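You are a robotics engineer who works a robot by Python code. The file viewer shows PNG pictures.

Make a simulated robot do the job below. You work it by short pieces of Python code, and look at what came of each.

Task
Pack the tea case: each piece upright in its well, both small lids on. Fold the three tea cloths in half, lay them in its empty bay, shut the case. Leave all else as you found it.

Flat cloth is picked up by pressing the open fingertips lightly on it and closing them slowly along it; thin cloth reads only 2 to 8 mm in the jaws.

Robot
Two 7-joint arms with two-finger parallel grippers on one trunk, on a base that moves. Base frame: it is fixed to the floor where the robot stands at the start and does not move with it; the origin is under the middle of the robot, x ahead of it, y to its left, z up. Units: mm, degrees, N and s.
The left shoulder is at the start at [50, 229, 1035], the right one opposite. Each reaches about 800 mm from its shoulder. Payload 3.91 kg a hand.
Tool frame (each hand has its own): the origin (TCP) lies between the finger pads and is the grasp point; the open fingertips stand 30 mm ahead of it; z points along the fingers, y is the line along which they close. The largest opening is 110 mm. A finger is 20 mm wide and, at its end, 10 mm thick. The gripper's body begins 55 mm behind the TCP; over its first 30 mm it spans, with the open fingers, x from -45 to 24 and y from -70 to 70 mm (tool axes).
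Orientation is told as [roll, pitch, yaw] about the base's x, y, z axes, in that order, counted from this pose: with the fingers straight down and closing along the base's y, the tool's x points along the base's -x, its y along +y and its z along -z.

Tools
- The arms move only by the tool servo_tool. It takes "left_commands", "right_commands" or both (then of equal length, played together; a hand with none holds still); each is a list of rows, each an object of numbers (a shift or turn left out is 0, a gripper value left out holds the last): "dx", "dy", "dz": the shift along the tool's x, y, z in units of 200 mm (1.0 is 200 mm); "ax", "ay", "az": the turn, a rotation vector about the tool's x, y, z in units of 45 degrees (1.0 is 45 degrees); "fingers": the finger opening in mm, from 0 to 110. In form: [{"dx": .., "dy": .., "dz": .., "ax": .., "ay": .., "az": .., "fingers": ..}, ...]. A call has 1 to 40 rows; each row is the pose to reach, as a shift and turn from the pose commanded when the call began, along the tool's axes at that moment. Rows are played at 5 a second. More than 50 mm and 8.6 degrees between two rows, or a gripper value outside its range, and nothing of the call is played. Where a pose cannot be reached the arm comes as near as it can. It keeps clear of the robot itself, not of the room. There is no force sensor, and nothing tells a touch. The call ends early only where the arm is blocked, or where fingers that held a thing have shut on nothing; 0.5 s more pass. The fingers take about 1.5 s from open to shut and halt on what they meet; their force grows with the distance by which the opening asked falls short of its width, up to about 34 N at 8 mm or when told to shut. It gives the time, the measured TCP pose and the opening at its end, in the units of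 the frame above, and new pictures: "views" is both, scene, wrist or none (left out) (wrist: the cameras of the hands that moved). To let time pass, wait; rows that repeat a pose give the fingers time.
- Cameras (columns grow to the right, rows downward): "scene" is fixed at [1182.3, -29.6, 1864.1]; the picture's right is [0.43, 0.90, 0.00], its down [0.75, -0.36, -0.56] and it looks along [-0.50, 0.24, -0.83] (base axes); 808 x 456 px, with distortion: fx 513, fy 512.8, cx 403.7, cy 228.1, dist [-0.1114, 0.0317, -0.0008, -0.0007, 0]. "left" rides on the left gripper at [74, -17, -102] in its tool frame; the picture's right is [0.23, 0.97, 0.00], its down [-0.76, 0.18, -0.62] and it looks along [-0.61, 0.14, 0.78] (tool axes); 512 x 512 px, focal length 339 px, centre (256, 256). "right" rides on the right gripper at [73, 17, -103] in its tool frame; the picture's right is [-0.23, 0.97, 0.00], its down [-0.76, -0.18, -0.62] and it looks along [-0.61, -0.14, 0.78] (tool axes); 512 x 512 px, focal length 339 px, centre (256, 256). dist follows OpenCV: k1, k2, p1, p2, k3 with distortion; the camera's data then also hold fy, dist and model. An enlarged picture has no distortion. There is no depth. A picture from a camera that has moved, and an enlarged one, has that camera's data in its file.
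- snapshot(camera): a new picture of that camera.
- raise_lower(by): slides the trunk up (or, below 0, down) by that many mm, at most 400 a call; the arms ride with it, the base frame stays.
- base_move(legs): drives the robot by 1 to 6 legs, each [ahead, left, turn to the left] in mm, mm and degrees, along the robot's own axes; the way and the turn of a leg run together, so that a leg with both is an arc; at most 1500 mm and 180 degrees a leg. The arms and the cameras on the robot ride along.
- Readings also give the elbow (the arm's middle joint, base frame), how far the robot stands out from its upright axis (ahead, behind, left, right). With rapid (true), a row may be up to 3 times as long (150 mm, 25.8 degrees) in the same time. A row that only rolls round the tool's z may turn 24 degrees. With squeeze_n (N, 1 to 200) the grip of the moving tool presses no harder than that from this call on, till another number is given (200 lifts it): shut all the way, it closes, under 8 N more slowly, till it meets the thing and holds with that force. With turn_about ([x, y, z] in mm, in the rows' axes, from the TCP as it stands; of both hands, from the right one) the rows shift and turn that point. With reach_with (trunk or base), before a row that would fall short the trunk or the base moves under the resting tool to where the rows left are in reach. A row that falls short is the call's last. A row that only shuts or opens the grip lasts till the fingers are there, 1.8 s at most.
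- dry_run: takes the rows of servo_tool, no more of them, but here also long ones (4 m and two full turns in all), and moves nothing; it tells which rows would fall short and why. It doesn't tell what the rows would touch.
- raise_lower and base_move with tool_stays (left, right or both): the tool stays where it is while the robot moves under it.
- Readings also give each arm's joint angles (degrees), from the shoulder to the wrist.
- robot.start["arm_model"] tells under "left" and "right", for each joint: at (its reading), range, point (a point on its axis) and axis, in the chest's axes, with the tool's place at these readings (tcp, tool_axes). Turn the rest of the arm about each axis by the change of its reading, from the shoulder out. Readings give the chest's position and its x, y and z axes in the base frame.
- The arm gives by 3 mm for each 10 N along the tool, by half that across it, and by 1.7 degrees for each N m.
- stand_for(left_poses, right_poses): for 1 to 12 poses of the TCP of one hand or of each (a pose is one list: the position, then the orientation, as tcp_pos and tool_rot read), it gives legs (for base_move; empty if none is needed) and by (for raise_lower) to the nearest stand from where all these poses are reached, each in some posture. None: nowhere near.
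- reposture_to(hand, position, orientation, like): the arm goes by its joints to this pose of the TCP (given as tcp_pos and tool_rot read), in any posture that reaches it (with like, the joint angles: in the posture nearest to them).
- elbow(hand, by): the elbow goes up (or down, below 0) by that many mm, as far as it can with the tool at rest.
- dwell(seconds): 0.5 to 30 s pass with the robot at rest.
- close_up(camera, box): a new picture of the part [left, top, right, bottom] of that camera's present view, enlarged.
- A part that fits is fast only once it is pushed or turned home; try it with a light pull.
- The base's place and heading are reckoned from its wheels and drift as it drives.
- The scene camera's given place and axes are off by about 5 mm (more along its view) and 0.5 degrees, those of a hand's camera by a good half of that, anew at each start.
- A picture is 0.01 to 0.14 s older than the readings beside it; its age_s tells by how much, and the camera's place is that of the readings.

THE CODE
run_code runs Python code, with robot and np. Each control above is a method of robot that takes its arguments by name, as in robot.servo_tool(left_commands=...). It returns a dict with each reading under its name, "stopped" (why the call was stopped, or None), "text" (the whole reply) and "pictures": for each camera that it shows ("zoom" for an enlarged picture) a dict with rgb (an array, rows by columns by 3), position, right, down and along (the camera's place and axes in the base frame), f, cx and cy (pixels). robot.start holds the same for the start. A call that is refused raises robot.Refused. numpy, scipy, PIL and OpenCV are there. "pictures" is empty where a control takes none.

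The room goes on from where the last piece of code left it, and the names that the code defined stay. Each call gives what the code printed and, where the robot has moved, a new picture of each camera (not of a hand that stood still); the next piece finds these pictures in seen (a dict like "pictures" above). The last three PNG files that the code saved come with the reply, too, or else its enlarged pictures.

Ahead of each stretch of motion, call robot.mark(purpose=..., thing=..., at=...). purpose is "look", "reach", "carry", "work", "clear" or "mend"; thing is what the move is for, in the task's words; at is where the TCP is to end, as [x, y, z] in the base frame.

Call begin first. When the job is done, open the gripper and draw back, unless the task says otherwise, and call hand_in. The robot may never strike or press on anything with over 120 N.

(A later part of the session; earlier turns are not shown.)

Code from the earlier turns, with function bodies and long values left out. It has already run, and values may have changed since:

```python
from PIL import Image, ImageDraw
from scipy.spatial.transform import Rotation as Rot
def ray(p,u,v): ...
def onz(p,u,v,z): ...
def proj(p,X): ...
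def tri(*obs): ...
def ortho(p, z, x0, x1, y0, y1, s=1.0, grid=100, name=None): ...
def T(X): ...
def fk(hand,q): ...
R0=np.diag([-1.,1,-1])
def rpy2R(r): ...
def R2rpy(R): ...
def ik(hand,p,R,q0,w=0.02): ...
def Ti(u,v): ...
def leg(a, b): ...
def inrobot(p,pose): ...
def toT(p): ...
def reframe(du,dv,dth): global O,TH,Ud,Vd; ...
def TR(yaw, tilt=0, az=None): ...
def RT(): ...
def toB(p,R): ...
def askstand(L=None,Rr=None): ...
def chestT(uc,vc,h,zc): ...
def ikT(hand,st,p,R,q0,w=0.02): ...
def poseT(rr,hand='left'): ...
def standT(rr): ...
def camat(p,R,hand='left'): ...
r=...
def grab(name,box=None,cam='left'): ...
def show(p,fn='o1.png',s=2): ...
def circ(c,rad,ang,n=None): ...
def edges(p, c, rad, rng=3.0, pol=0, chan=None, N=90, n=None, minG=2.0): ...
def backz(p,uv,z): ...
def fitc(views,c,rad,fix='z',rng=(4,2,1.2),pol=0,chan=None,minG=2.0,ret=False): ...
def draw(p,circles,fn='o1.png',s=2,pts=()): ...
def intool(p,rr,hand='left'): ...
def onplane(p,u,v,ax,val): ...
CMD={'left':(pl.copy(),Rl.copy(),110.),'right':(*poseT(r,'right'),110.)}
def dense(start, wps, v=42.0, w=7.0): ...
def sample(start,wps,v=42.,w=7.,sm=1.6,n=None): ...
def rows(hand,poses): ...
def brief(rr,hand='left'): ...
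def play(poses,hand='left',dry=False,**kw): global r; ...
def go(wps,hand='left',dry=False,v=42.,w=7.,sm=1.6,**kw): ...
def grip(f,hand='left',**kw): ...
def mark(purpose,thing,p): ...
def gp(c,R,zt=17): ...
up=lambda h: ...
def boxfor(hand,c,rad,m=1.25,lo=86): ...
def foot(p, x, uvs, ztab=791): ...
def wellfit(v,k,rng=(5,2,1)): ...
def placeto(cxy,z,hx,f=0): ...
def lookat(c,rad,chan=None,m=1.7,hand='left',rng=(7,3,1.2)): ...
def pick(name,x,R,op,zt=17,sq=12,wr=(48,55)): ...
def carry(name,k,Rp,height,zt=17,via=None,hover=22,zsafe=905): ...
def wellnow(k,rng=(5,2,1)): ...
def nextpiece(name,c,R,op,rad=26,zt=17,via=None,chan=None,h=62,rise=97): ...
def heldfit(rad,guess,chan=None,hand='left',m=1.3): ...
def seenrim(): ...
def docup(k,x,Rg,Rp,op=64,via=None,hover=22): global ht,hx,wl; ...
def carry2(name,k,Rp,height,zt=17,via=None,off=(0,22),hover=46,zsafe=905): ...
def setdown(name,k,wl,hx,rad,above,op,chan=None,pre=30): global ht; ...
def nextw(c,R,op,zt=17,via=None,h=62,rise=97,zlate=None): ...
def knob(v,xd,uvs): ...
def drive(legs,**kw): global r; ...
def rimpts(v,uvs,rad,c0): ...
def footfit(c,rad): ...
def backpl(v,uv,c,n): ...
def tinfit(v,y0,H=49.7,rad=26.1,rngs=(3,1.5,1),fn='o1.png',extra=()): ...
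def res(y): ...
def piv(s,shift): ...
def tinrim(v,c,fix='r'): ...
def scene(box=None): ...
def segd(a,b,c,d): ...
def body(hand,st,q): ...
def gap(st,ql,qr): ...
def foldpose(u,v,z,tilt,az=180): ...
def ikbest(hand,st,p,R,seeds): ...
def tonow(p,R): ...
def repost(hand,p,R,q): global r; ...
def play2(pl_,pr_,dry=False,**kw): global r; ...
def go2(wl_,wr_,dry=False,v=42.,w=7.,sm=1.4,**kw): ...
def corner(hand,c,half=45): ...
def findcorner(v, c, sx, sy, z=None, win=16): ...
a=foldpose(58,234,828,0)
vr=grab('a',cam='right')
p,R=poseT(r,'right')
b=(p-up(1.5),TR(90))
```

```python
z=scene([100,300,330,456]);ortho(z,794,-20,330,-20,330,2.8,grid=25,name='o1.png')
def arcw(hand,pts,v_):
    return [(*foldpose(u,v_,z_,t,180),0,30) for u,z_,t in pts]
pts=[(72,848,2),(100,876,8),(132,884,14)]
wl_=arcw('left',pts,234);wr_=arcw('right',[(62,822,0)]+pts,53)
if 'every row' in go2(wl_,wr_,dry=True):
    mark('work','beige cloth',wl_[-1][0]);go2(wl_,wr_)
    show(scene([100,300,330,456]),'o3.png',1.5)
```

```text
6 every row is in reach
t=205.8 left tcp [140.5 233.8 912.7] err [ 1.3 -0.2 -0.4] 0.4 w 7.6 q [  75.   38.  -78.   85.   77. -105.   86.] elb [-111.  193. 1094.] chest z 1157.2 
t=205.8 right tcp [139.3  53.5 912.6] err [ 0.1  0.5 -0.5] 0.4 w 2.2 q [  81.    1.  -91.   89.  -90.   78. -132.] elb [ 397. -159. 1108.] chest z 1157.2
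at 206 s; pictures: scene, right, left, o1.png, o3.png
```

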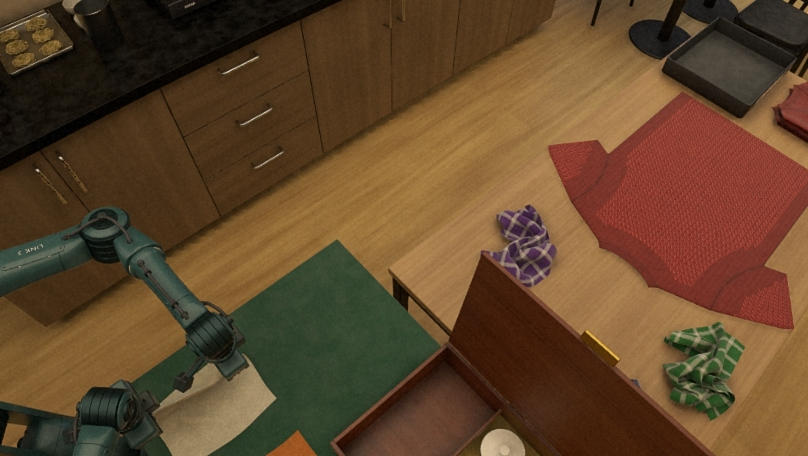

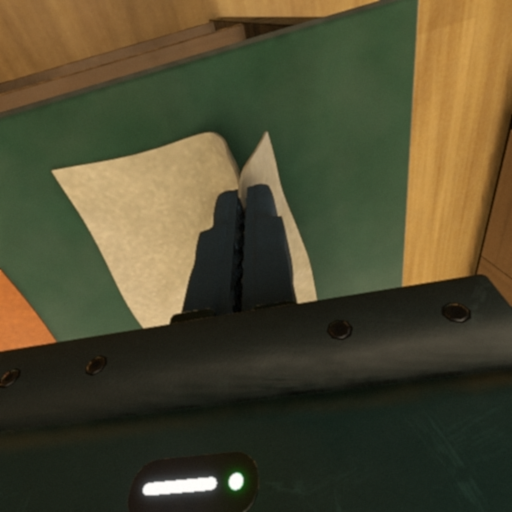

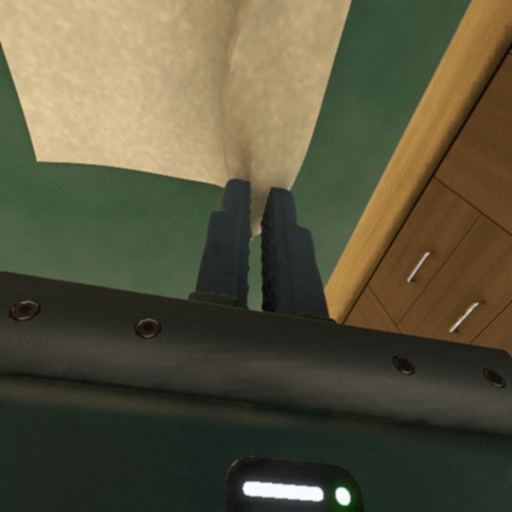

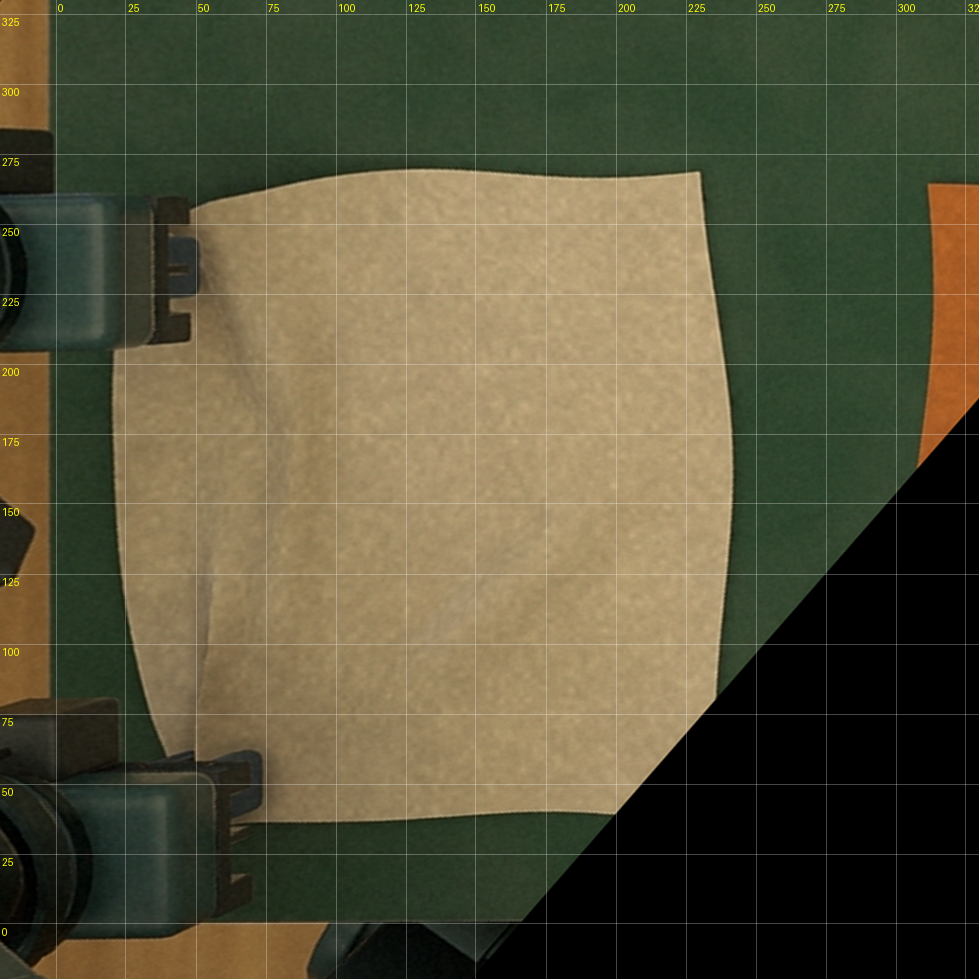

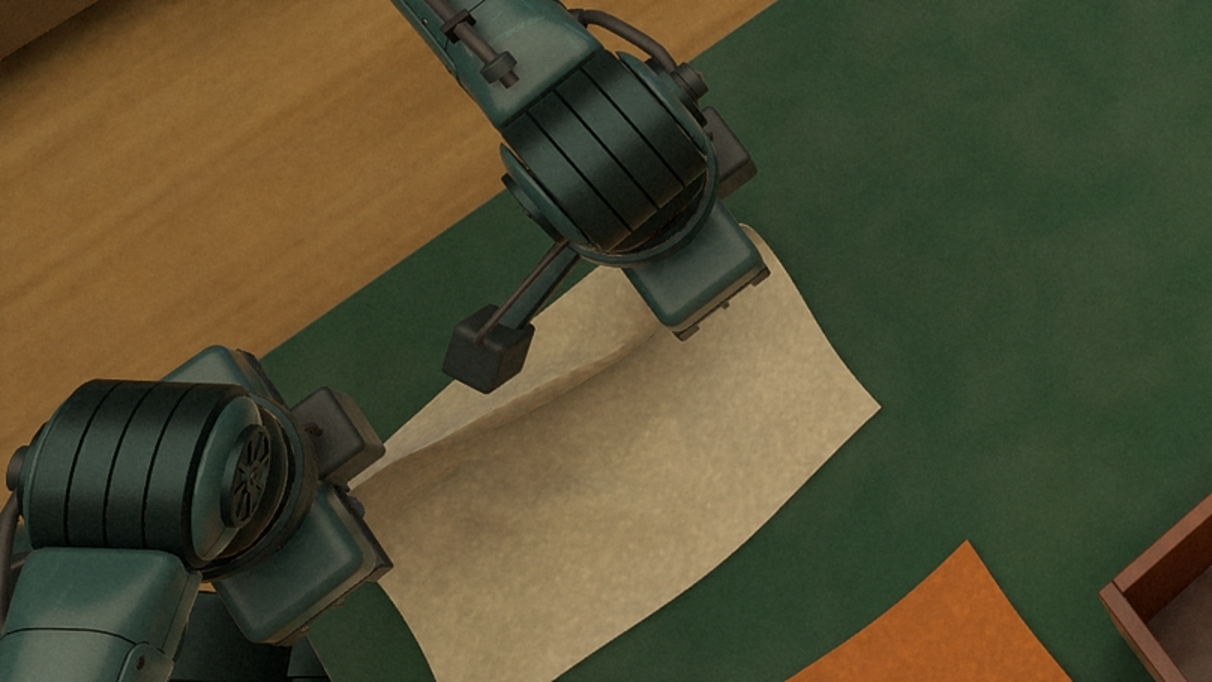

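```python
pts=[(165,868,22),(190,838,30),(200,818,33)]
wl_=arcw('left',pts,238);wr_=arcw('right',pts,57)
if 'every row' in go2(wl_,wr_,dry=True):
    mark('work','beige cloth',wl_[-1][0]);go2(wl_,wr_)
    show(scene([100,300,330,456]),'o3.png',1.5);show(grab('a'),'o1.png');show(grab('a',cam='right'),'o2.png')
```

```text
5 every row is in reach
t=207.3 left tcp [217.3 237.3 841.7] err [ 1.  -0.7 -1.5] 0.6 w 7.6 q [  75.    3.  -93.   32.   73. -107.   69.] elb [  57.  117. 1076.] chest z 1156.1 
t=207.3 right tcp [216.5  57.2 842.7] err [ 0.1  0.2 -0.5] 0.3 w 2.2 q [  67.   13.  -86.   78.  -80.   71. -161.] elb [ 432. -220. 1038.] chest z 1156.1
at 207 s; pictures: scene, right, left, o3.png, o1.png, o2.png
```

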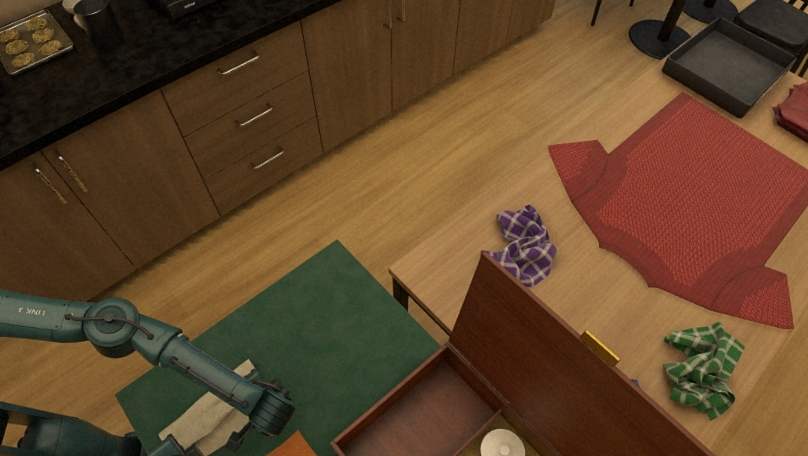

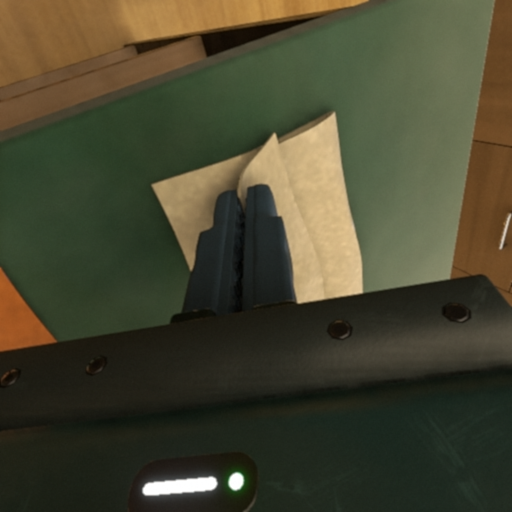

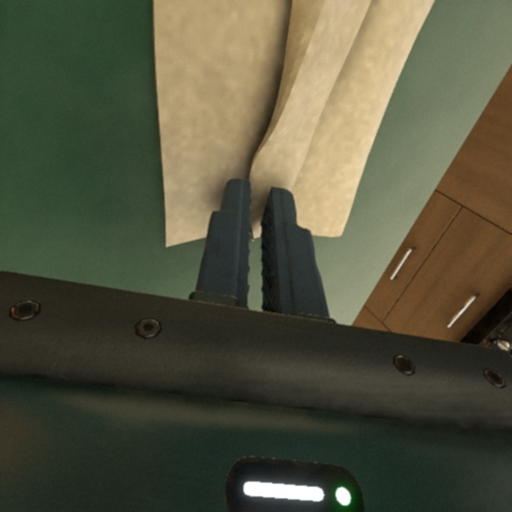

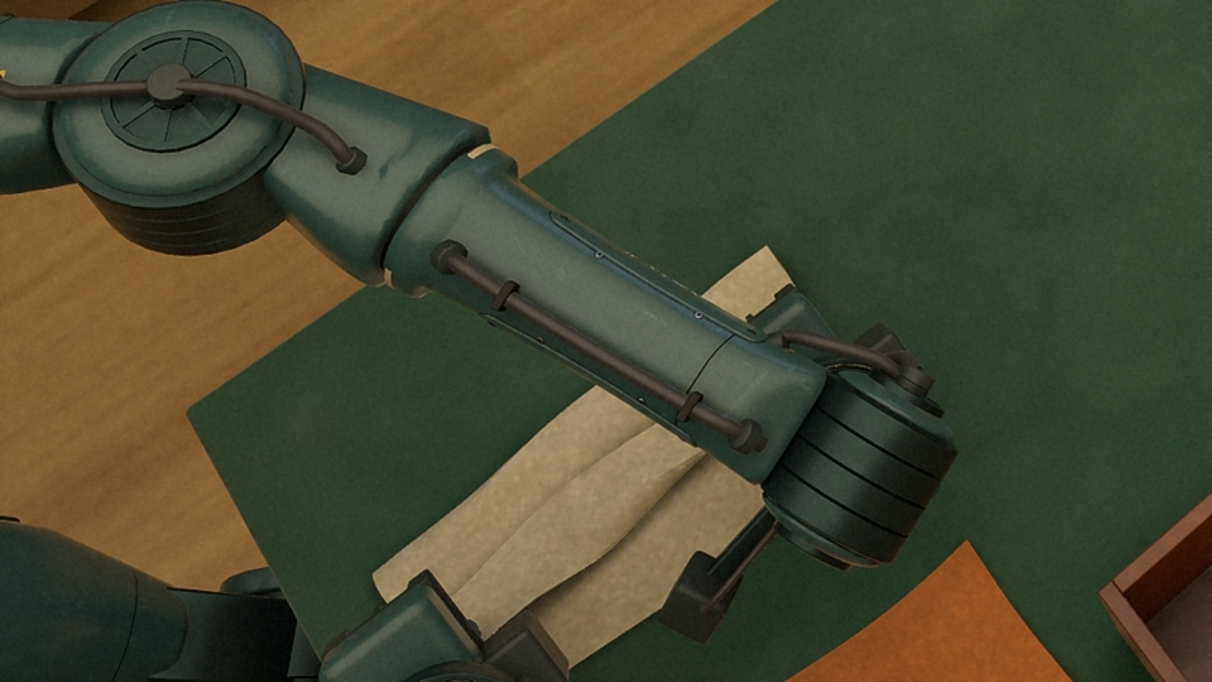

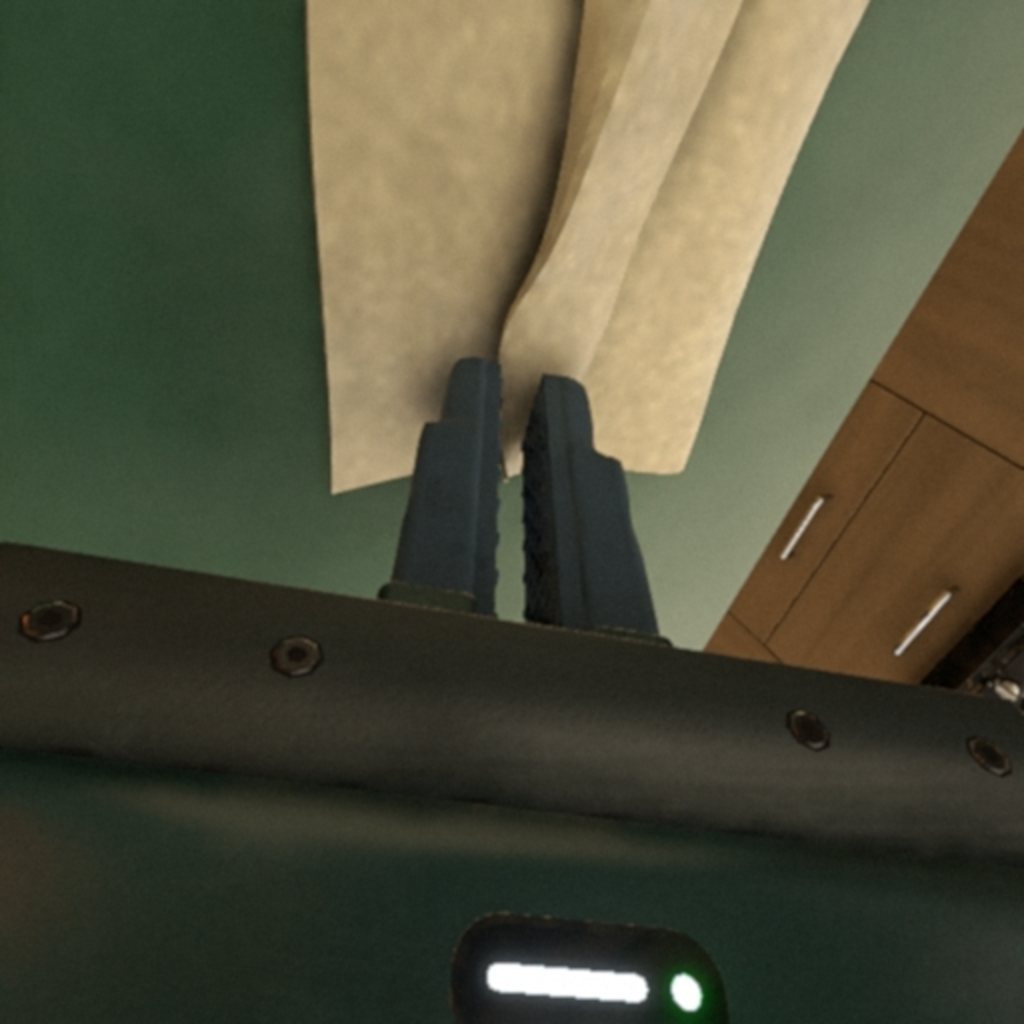

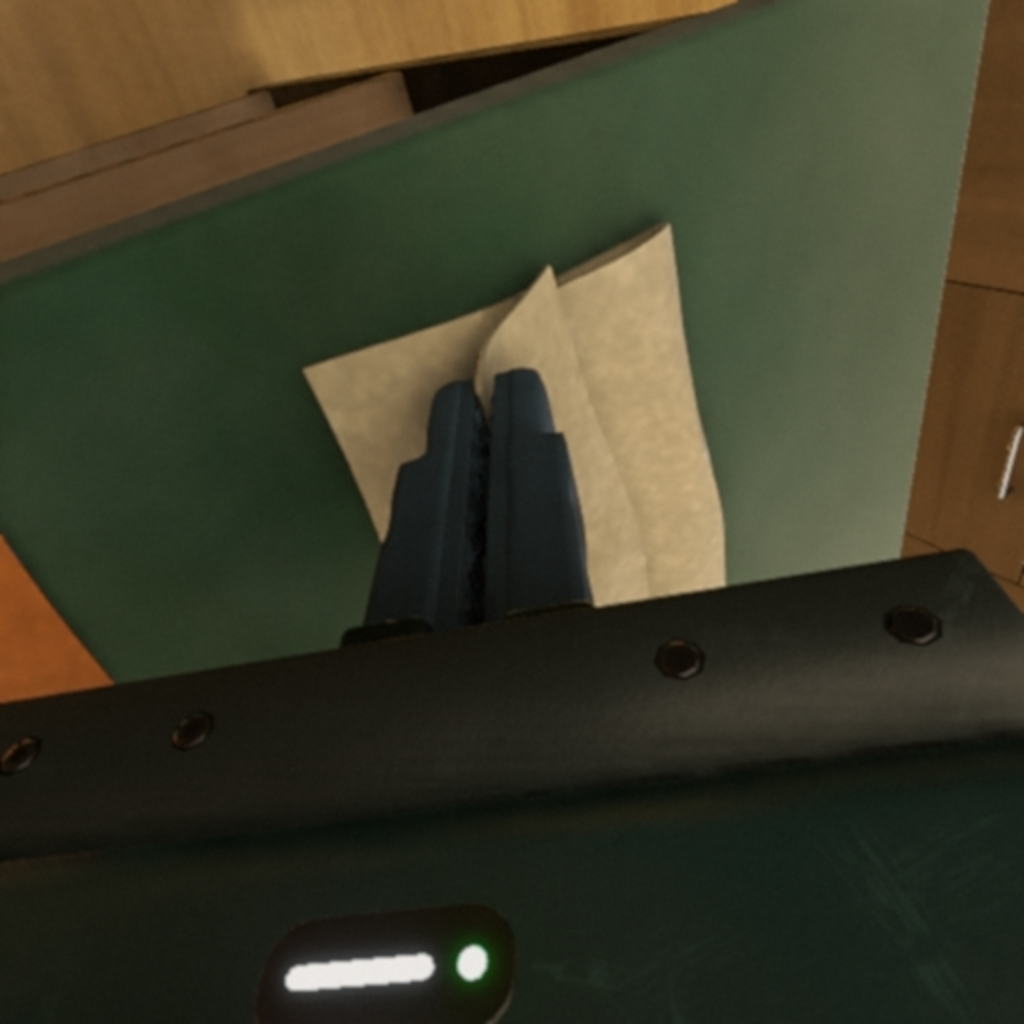

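```python
pl=grab('l',cam='left');pr=grab('r',cam='right');ps=scene()
show(pl,'o1.png',2);show(pr,'o2.png',2);show(ps,'o3.png',1.6)
```

```text
at 207 s; pictures: o1.png, o2.png, o3.png
```

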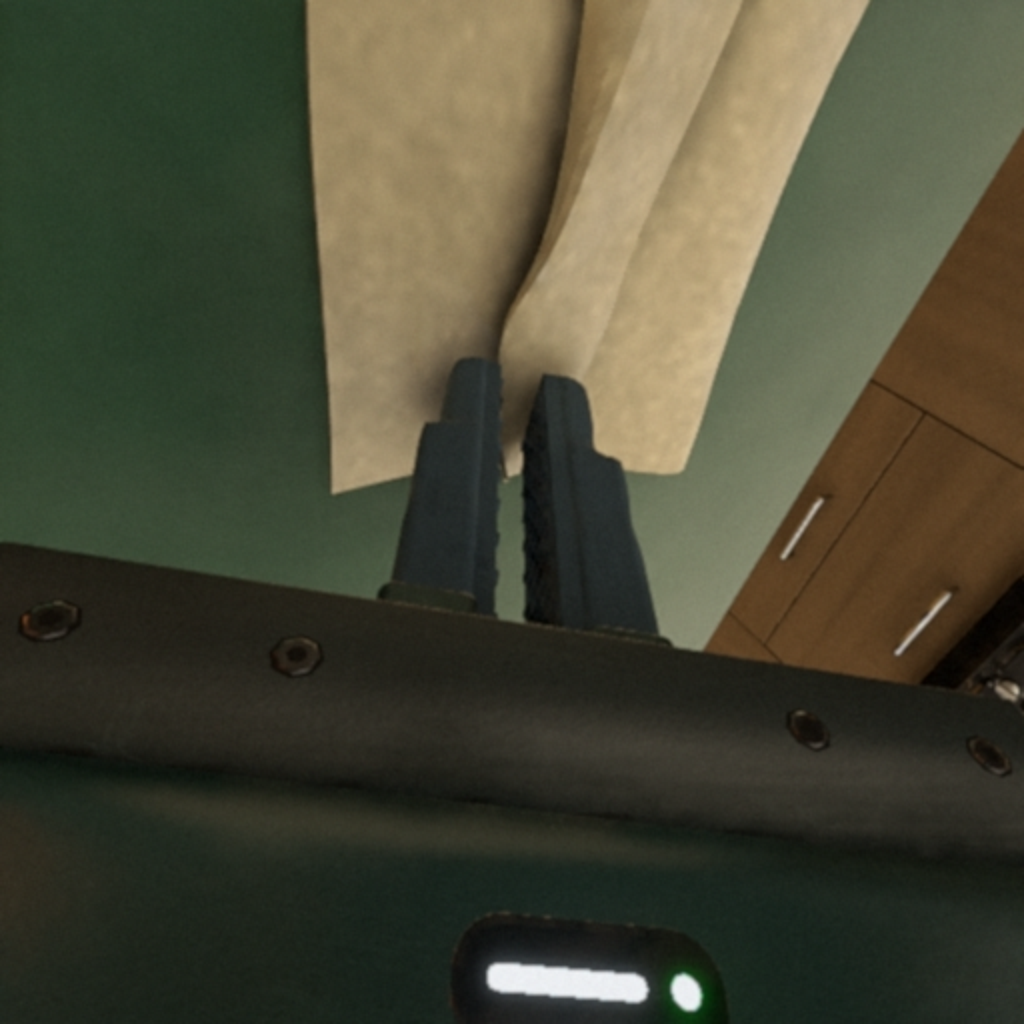

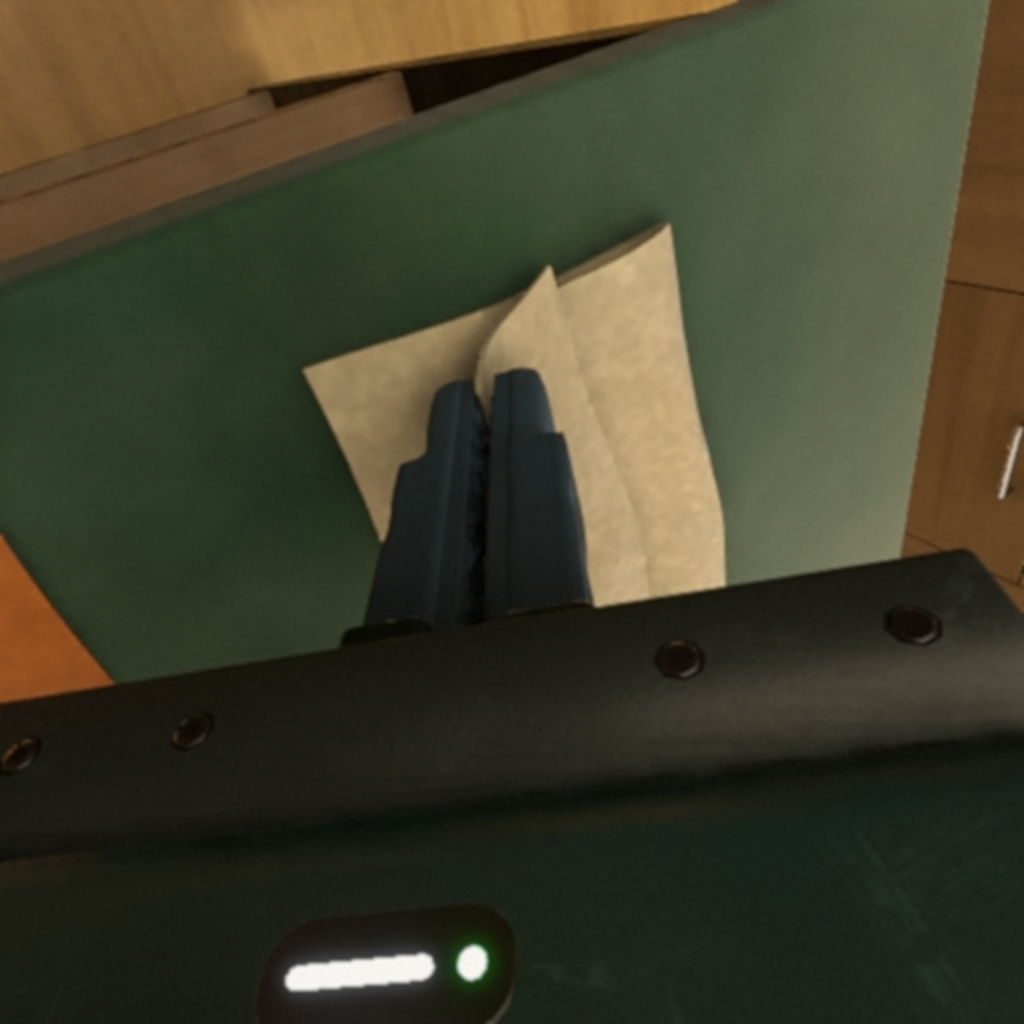

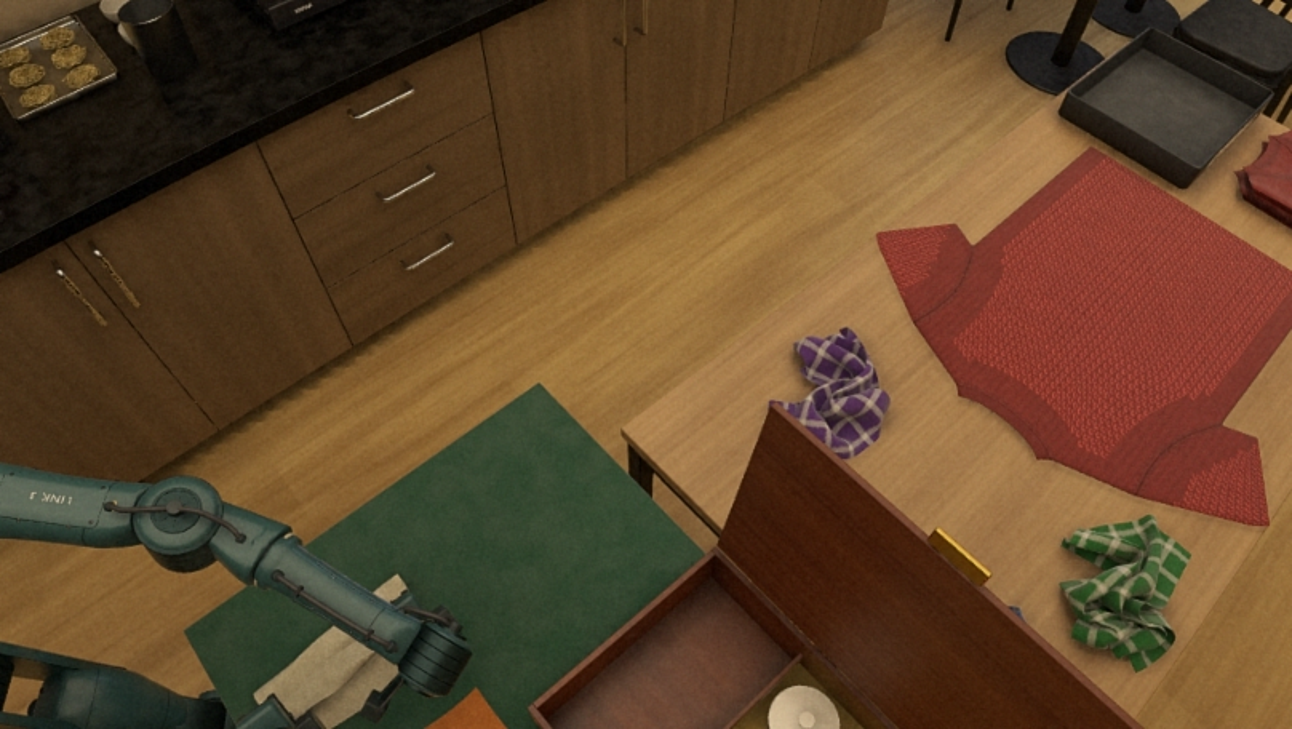

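```python
def rel(h,d=70):
    p,R,f=CMD[h]
    return [(p+up(1),R,14,30),(p+up(3),R,26,30),(p-d*R[:,2]+up(12),R,34)]
go2(rel('left'),rel('right'),dry=True)
for x in sample(CMD['left'],rel('left'),42,7,1.4): print(x[0],round(x[2]))
```

```text
4 every row is in reach
[220.5 238.  852.1] 29
[234.2 238.  877.9] 33
[249.  238.  904.2] 34
[254.5 238.  913.9] 34
at 207 s; pictures: scene
```

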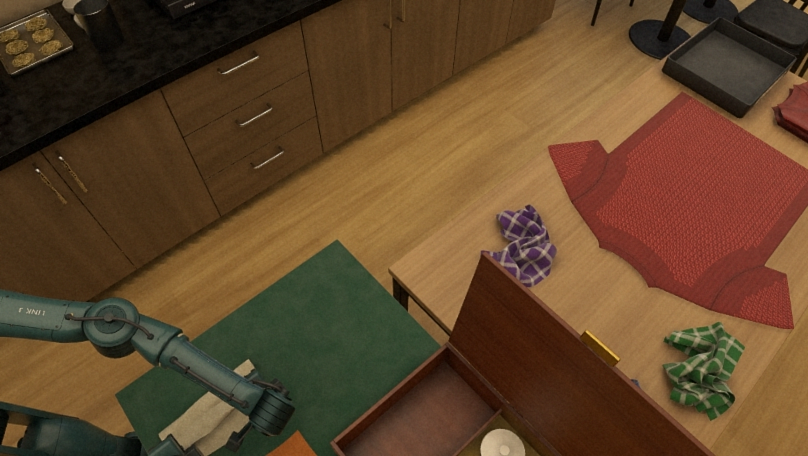

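```python
def relposes(h,d=70,f=28):
    p,R,_=CMD[h]
    return [(p,R,f)]+sample((p,R,f),[(p-d*R[:,2]+up(12),R,f+6)],30,7,1.4)
pl_,pr_=relposes('left'),relposes('right')
mark('clear','beige tea cloth',pl_[-1][0])
play2(pl_,pr_)
pl=grab('l',cam='left');pr=grab('r',cam='right');ps=scene([100,330,340,456])
show(pl,'o1.png',2);show(pr,'o2.png',2);show(ps,'o3.png',1)
```

```text
t=209.9 left tcp [253.9 236.4 913.4] err [-0.5 -1.6 -0.5] 0.4 w 34.3 q [  82.  -11.  -97.    8.   77. -110.   58.] elb [ 113.   68. 1113.] chest z 1155.9 
t=209.9 right tcp [254.7  57.7 913.4] err [ 0.2  0.7 -0.5] 0.3 w 34.9 q [  74.   17.  -81.   81.  -75.   79. -160.] elb [ 454. -228. 1073.] chest z 1155.9
at 210 s; pictures: scene, right, left, o1.png, o2.png, o3.png
```

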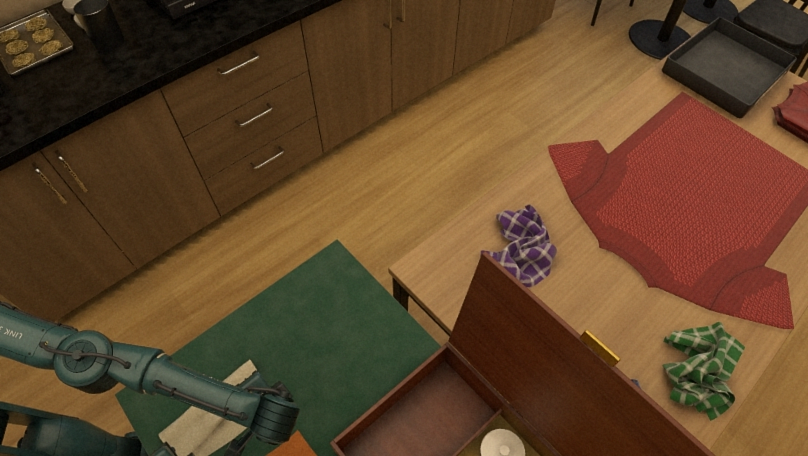

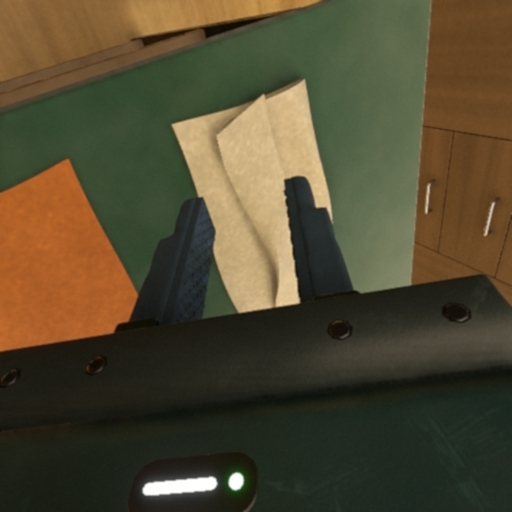

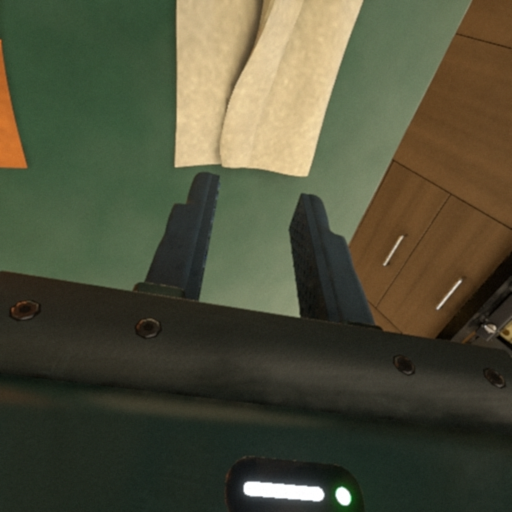

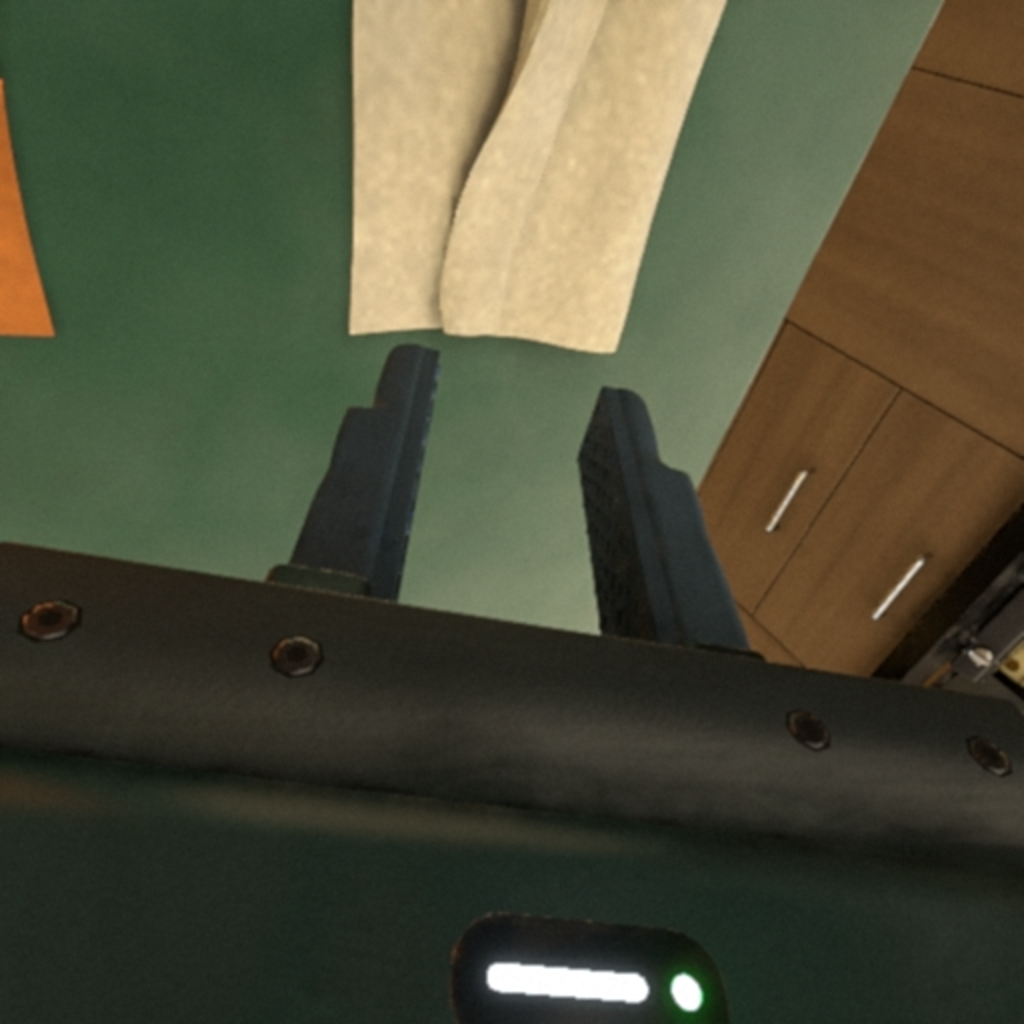

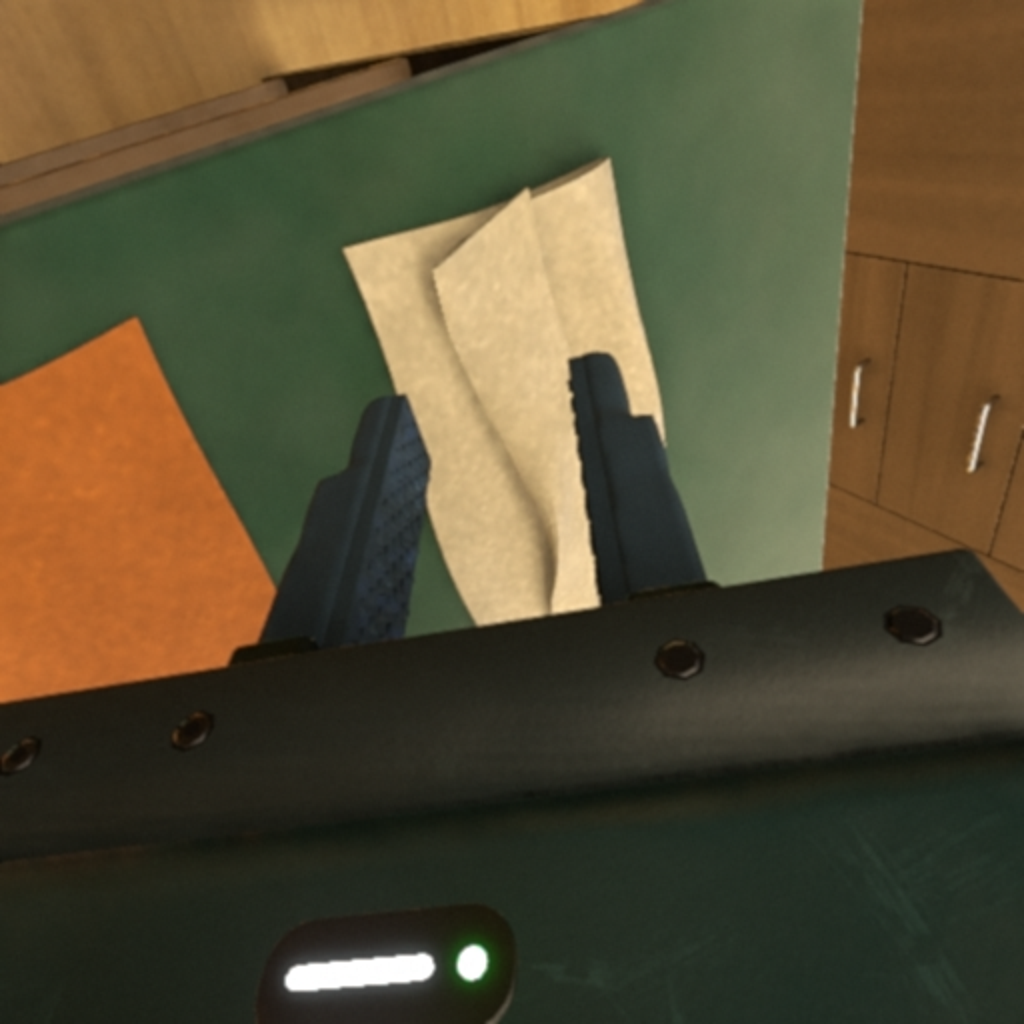

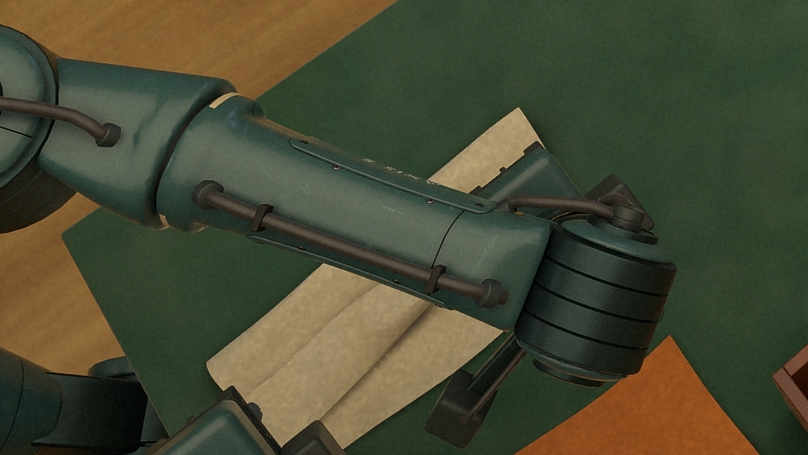

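```python
zl=grab('l',[150,0,390,240],'left');zr=grab('r',[140,60,400,320],'right')
show(zl,'o1.png',2);show(zr,'o2.png',2)
A=ortho(zl,808,90,280,0,300,3,20);B=ortho(zr,808,90,280,0,300,3,20)
I=Image.new('RGB',(A.width*2,A.height));I.paste(A,(0,0));I.paste(B,(A.width,0));I.save('o3.png')
```

```text
at 210 s; pictures: o1.png, o2.png, o3.png
```

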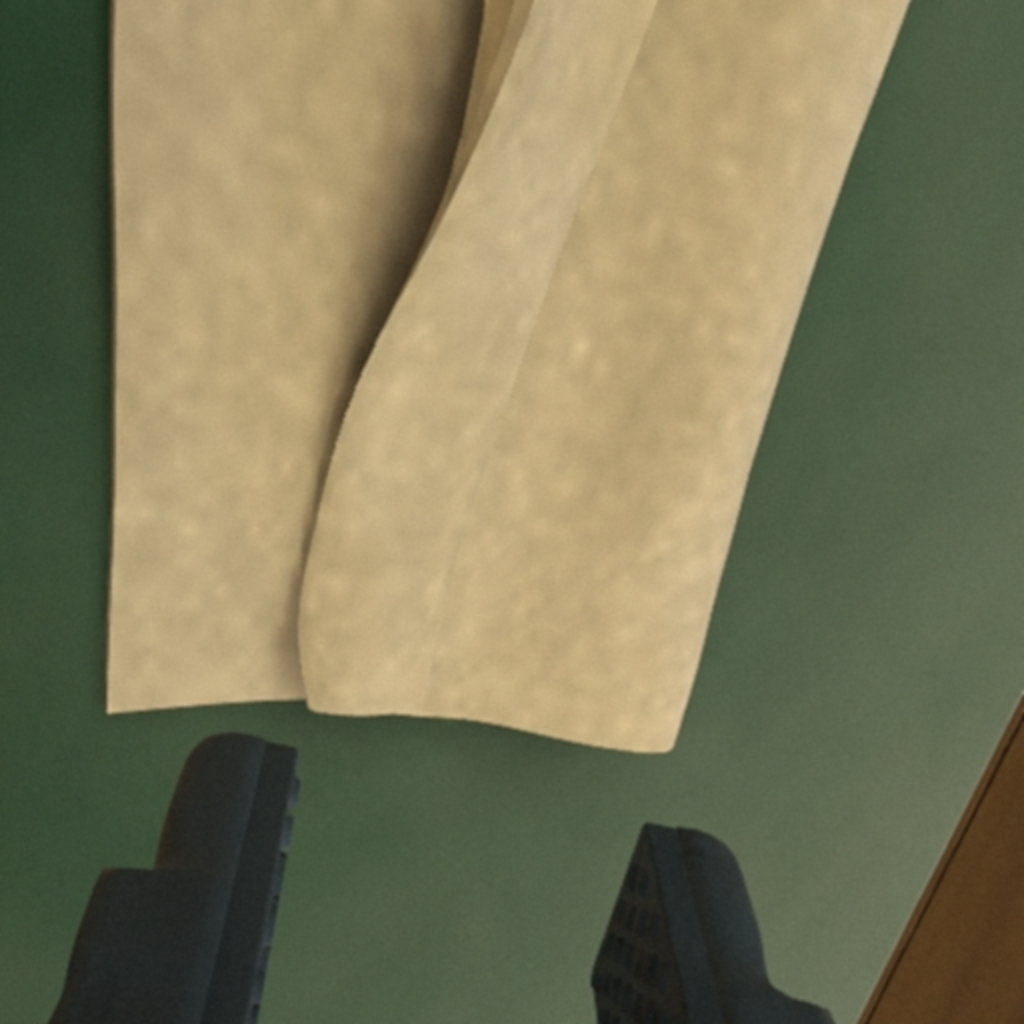

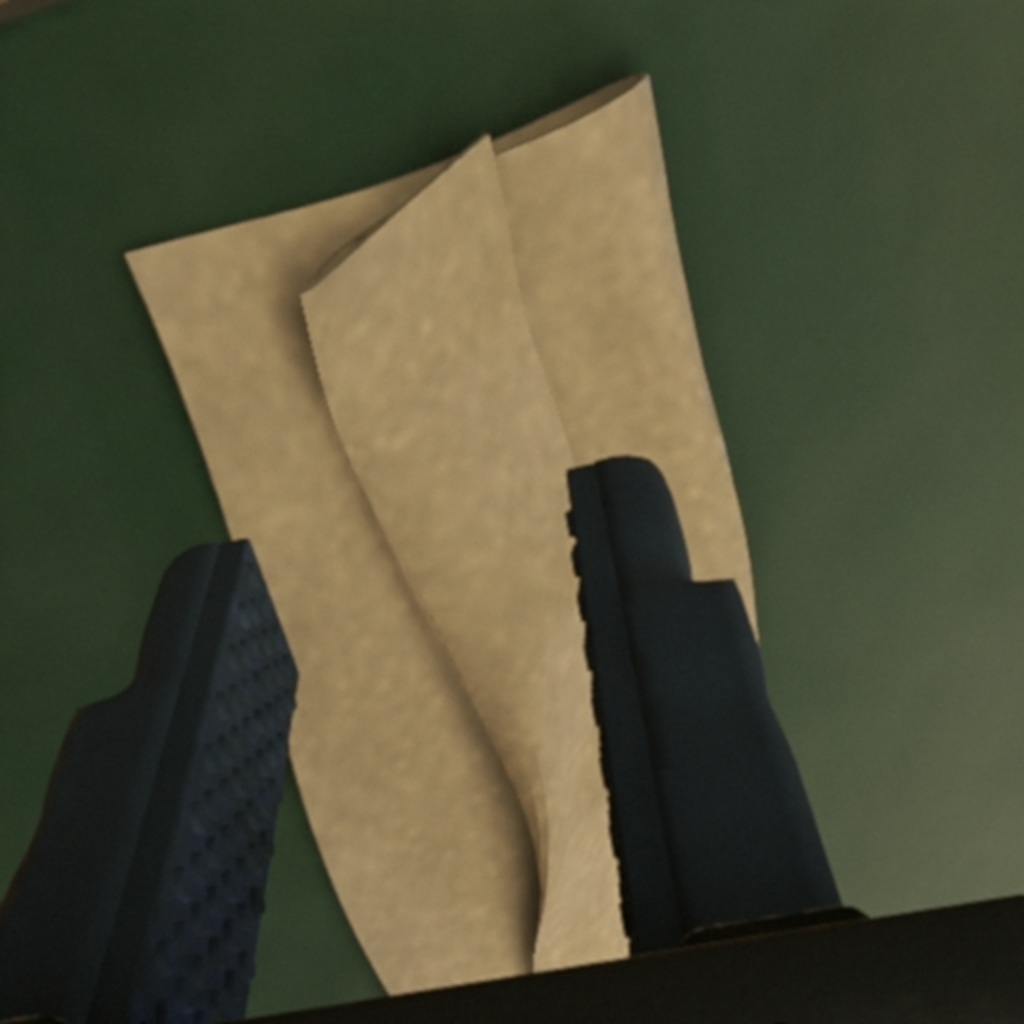

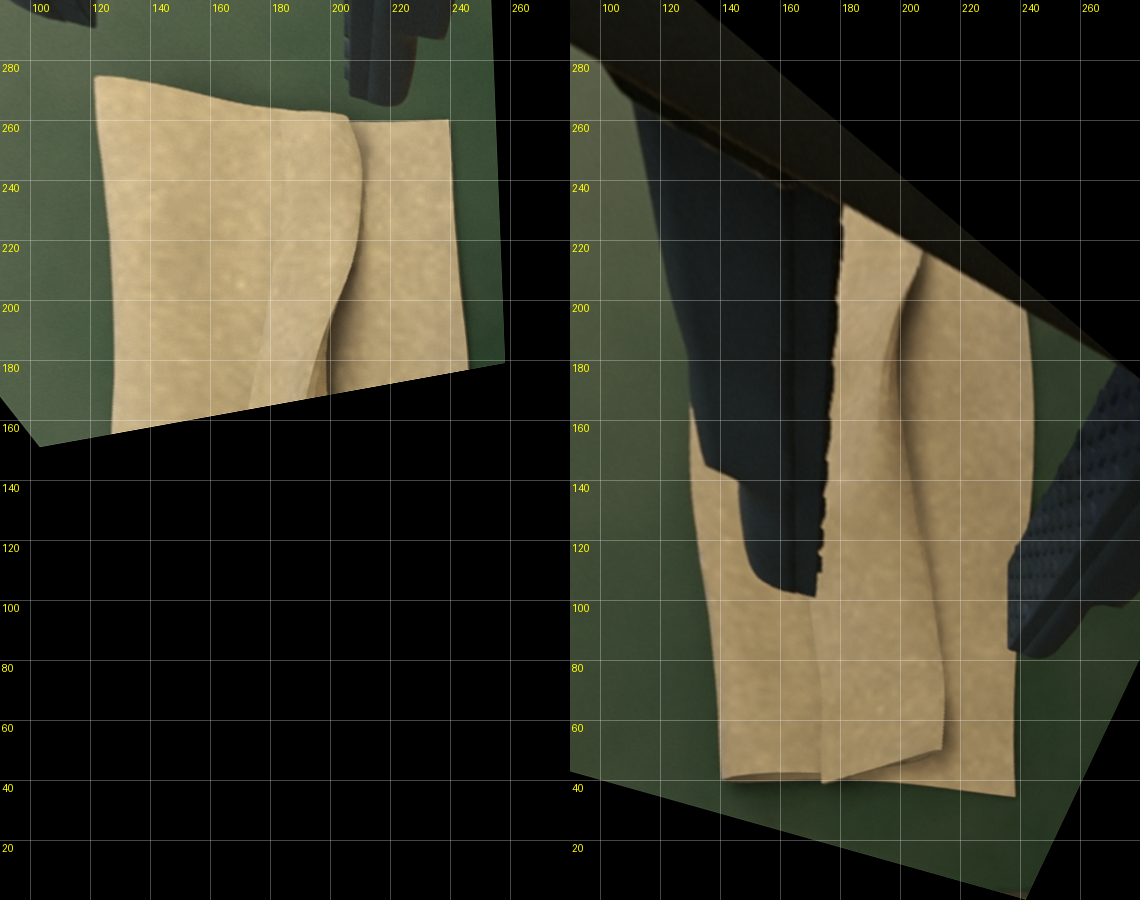

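```python
def Rtilt(yaw,tv,tu):
    # fingers lean toward +V by tv (about U, in the cloth's plane) then toward +U by tu (about V)
    R=Rot.from_euler('z',yaw,degrees=True).as_matrix()@R0
    return Rot.from_euler('y',-tu,degrees=True).as_matrix()@Rot.from_euler('x',tv,degrees=True).as_matrix()@R
print(Rtilt(90,30,0)[:,2],Rtilt(90,0,30)[:,2])
def need(sh,tip,tu,Lmax=598):
    for tv in range(0,80):
        z=Rtilt(90,tv,tu)[:,2];w=np.array(tip)-220*z
        if np.linalg.norm(w-sh)<=Lmax: return tv
    return 99
for zc in(1156,1100,1040):
  for h in(60,70,80,90):
    best=None
    for uc in range(350,620,20):
        c,Rc=chestT(uc,-290,h,zc);sl=c+Rc@[50,229,0];sr=c+Rc@[50,-229,0]
        a=[need(sl,(412,516,915),10),need(sl,(535,516,835),0),need(sr,(412,330,915),-10),need(sr,(535,330,835),-10)]
        sc_=max(a[1]-20,a[3],a[0]-20,a[2]-10)
        if best is None or sc_<best[0]: best=(sc_,uc,a)
    print(zc,h,best)
```

```text
[ 0.   0.5 -0.9] [ 0.5  0.  -0.9]
1156 60 (31, 410, [18, 46, 36, 31])
1156 70 (28, 490, [25, 48, 36, 23])
1156 80 (37, 570, [34, 57, 40, 20])
1156 90 (79, 350, [99, 99, 0, 0])
1100 60 (27, 390, [20, 45, 33, 27])
1100 70 (24, 490, [24, 41, 34, 21])
1100 80 (28, 570, [33, 47, 38, 17])
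1100 90 (79, 350, [99, 99, 0, 0])
1040 60 (26, 370, [23, 46, 32, 26])
1040 70 (22, 470, [26, 42, 32, 18])
1040 80 (26, 550, [35, 46, 34, 14])
1040 90 (37, 610, [47, 57, 35, 10])
at 210 s; pictures: none, as the robot has not moved
```

```python
L=[(k,v['rgb'].shape,np.round(v['position']),round(v['f'])) for k,v in list(globals().items()) if isinstance(v,dict) and 'rgb' in v and 'position' in v]
for x in L: print(x)
z1=grab('r',[205,95,325,215],'right');show(z1,'o1.png',2)
z2=grab('l',[200,0,320,120],'left');show(z2,'o2.png',2)
```

```text
('v', (512, 512, 3), array([ 706.,  283., 1132.]), 510)
('z', (455, 808, 3), array([ 625.,  275., 1864.]), 1377)
('zs', (455, 808, 3), array([1182.,  -30., 1864.]), 934)
('zr', (512, 512, 3), array([ 295.,  -16., 1008.]), 667)
('K1', (455, 808, 3), array([1182.,  -30., 1864.]), 1078)
('K2', (455, 808, 3), array([1182.,  -30., 1864.]), 843)
('zl1', (512, 512, 3), array([ 443., -261., 1422.]), 788)
('zl2', (512, 512, 3), array([1066., -340., 1422.]), 522)
('zr2', (512, 512, 3), array([1211., -606., 1457.]), 818)
('pl', (512, 512, 3), array([324., 163., 989.]), 339)
('VA', (512, 512, 3), array([ 652.,  251., 1114.]), 339)
('VAz', (512, 512, 3), array([ 652.,  251., 1114.]), 542)
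('VAt', (512, 512, 3), array([ 652.,  251., 1114.]), 542)
('V3', (512, 512, 3), array([ 634.,  -29., 1422.]), 339)
('V2', (512, 512, 3), array([ 422.,  -18., 1422.]), 522)
('zf', (512, 512, 3), array([ 652.,  251., 1114.]), 1020)
('zg', (512, 512, 3), array([ 652.,  251., 1114.]), 1020)
('F', (512, 512, 3), array([  73.,  -17., -102.]), 1020)
('G', (512, 512, 3), array([  73.,  -17., -102.]), 1020)
('VB', (512, 512, 3), array([ 314.,  205., 1064.]), 339)
('VBz', (512, 512, 3), array([ 314.,  205., 1064.]), 937)
('zsT', (455, 808, 3), array([ 625.,  244., 1864.]), 934)
('sc', (455, 808, 3), array([ 625.,  275., 1864.]), 934)
('VBd', (512, 512, 3), array([ 314.,  205., 1064.]), 1126)
('VBp', (512, 512, 3), array([ 314.,  205., 1064.]), 1188)
('VC', (512, 512, 3), array([307., 234., 941.]), 469)
('VD', (512, 512, 3), array([ 554.,  439., 1014.]), 510)
('scC', (455, 808, 3), array([ 625.,  275., 1864.]), 927)
('VE', (512, 512, 3), array([556., 433., 954.]), 433)
('zl', (512, 512, 3), array([324., 163., 989.]), 722)
('VW', (512, 512, 3), array([155., 401., 976.]), 846)
('inT', (455, 808, 3), array([ 625.,  275., 1864.]), 3845)
('VL', (512, 512, 3), array([735., 428., 981.]), 963)
('VK', (512, 512, 3), array([206., 283., 990.]), 898)
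('sk', (455, 808, 3), array([ 625.,  275., 1864.]), 5020)
('vf', (512, 512, 3), array([677., 428., 979.]), 578)
('vP', (512, 512, 3), array([722., 418., 941.]), 1008)
('ps', (455, 808, 3), array([ 625.,  275., 1864.]), 1610)
('vf0', (512, 512, 3), array([722., 421., 929.]), 722)
('VR', (512, 512, 3), array([275., 353., 963.]), 1077)
('vl', (512, 512, 3), array([ 71., 161., 957.]), 339)
('vr', (512, 512, 3), array([ 42., -22., 949.]), 339)
('cl0', (512, 512, 3), array([  68.,  163., 1077.]), 1926)
('cr0', (512, 512, 3), array([  44.,  -25., 1058.]), 1926)
('cl1', (512, 512, 3), array([ 71., 160., 958.]), 1926)
('cr1', (512, 512, 3), array([ 34., -21., 959.]), 1926)
('pr', (512, 512, 3), array([ 295.,  -16., 1008.]), 339)
at 210 s; pictures: o1.png, o2.png
```

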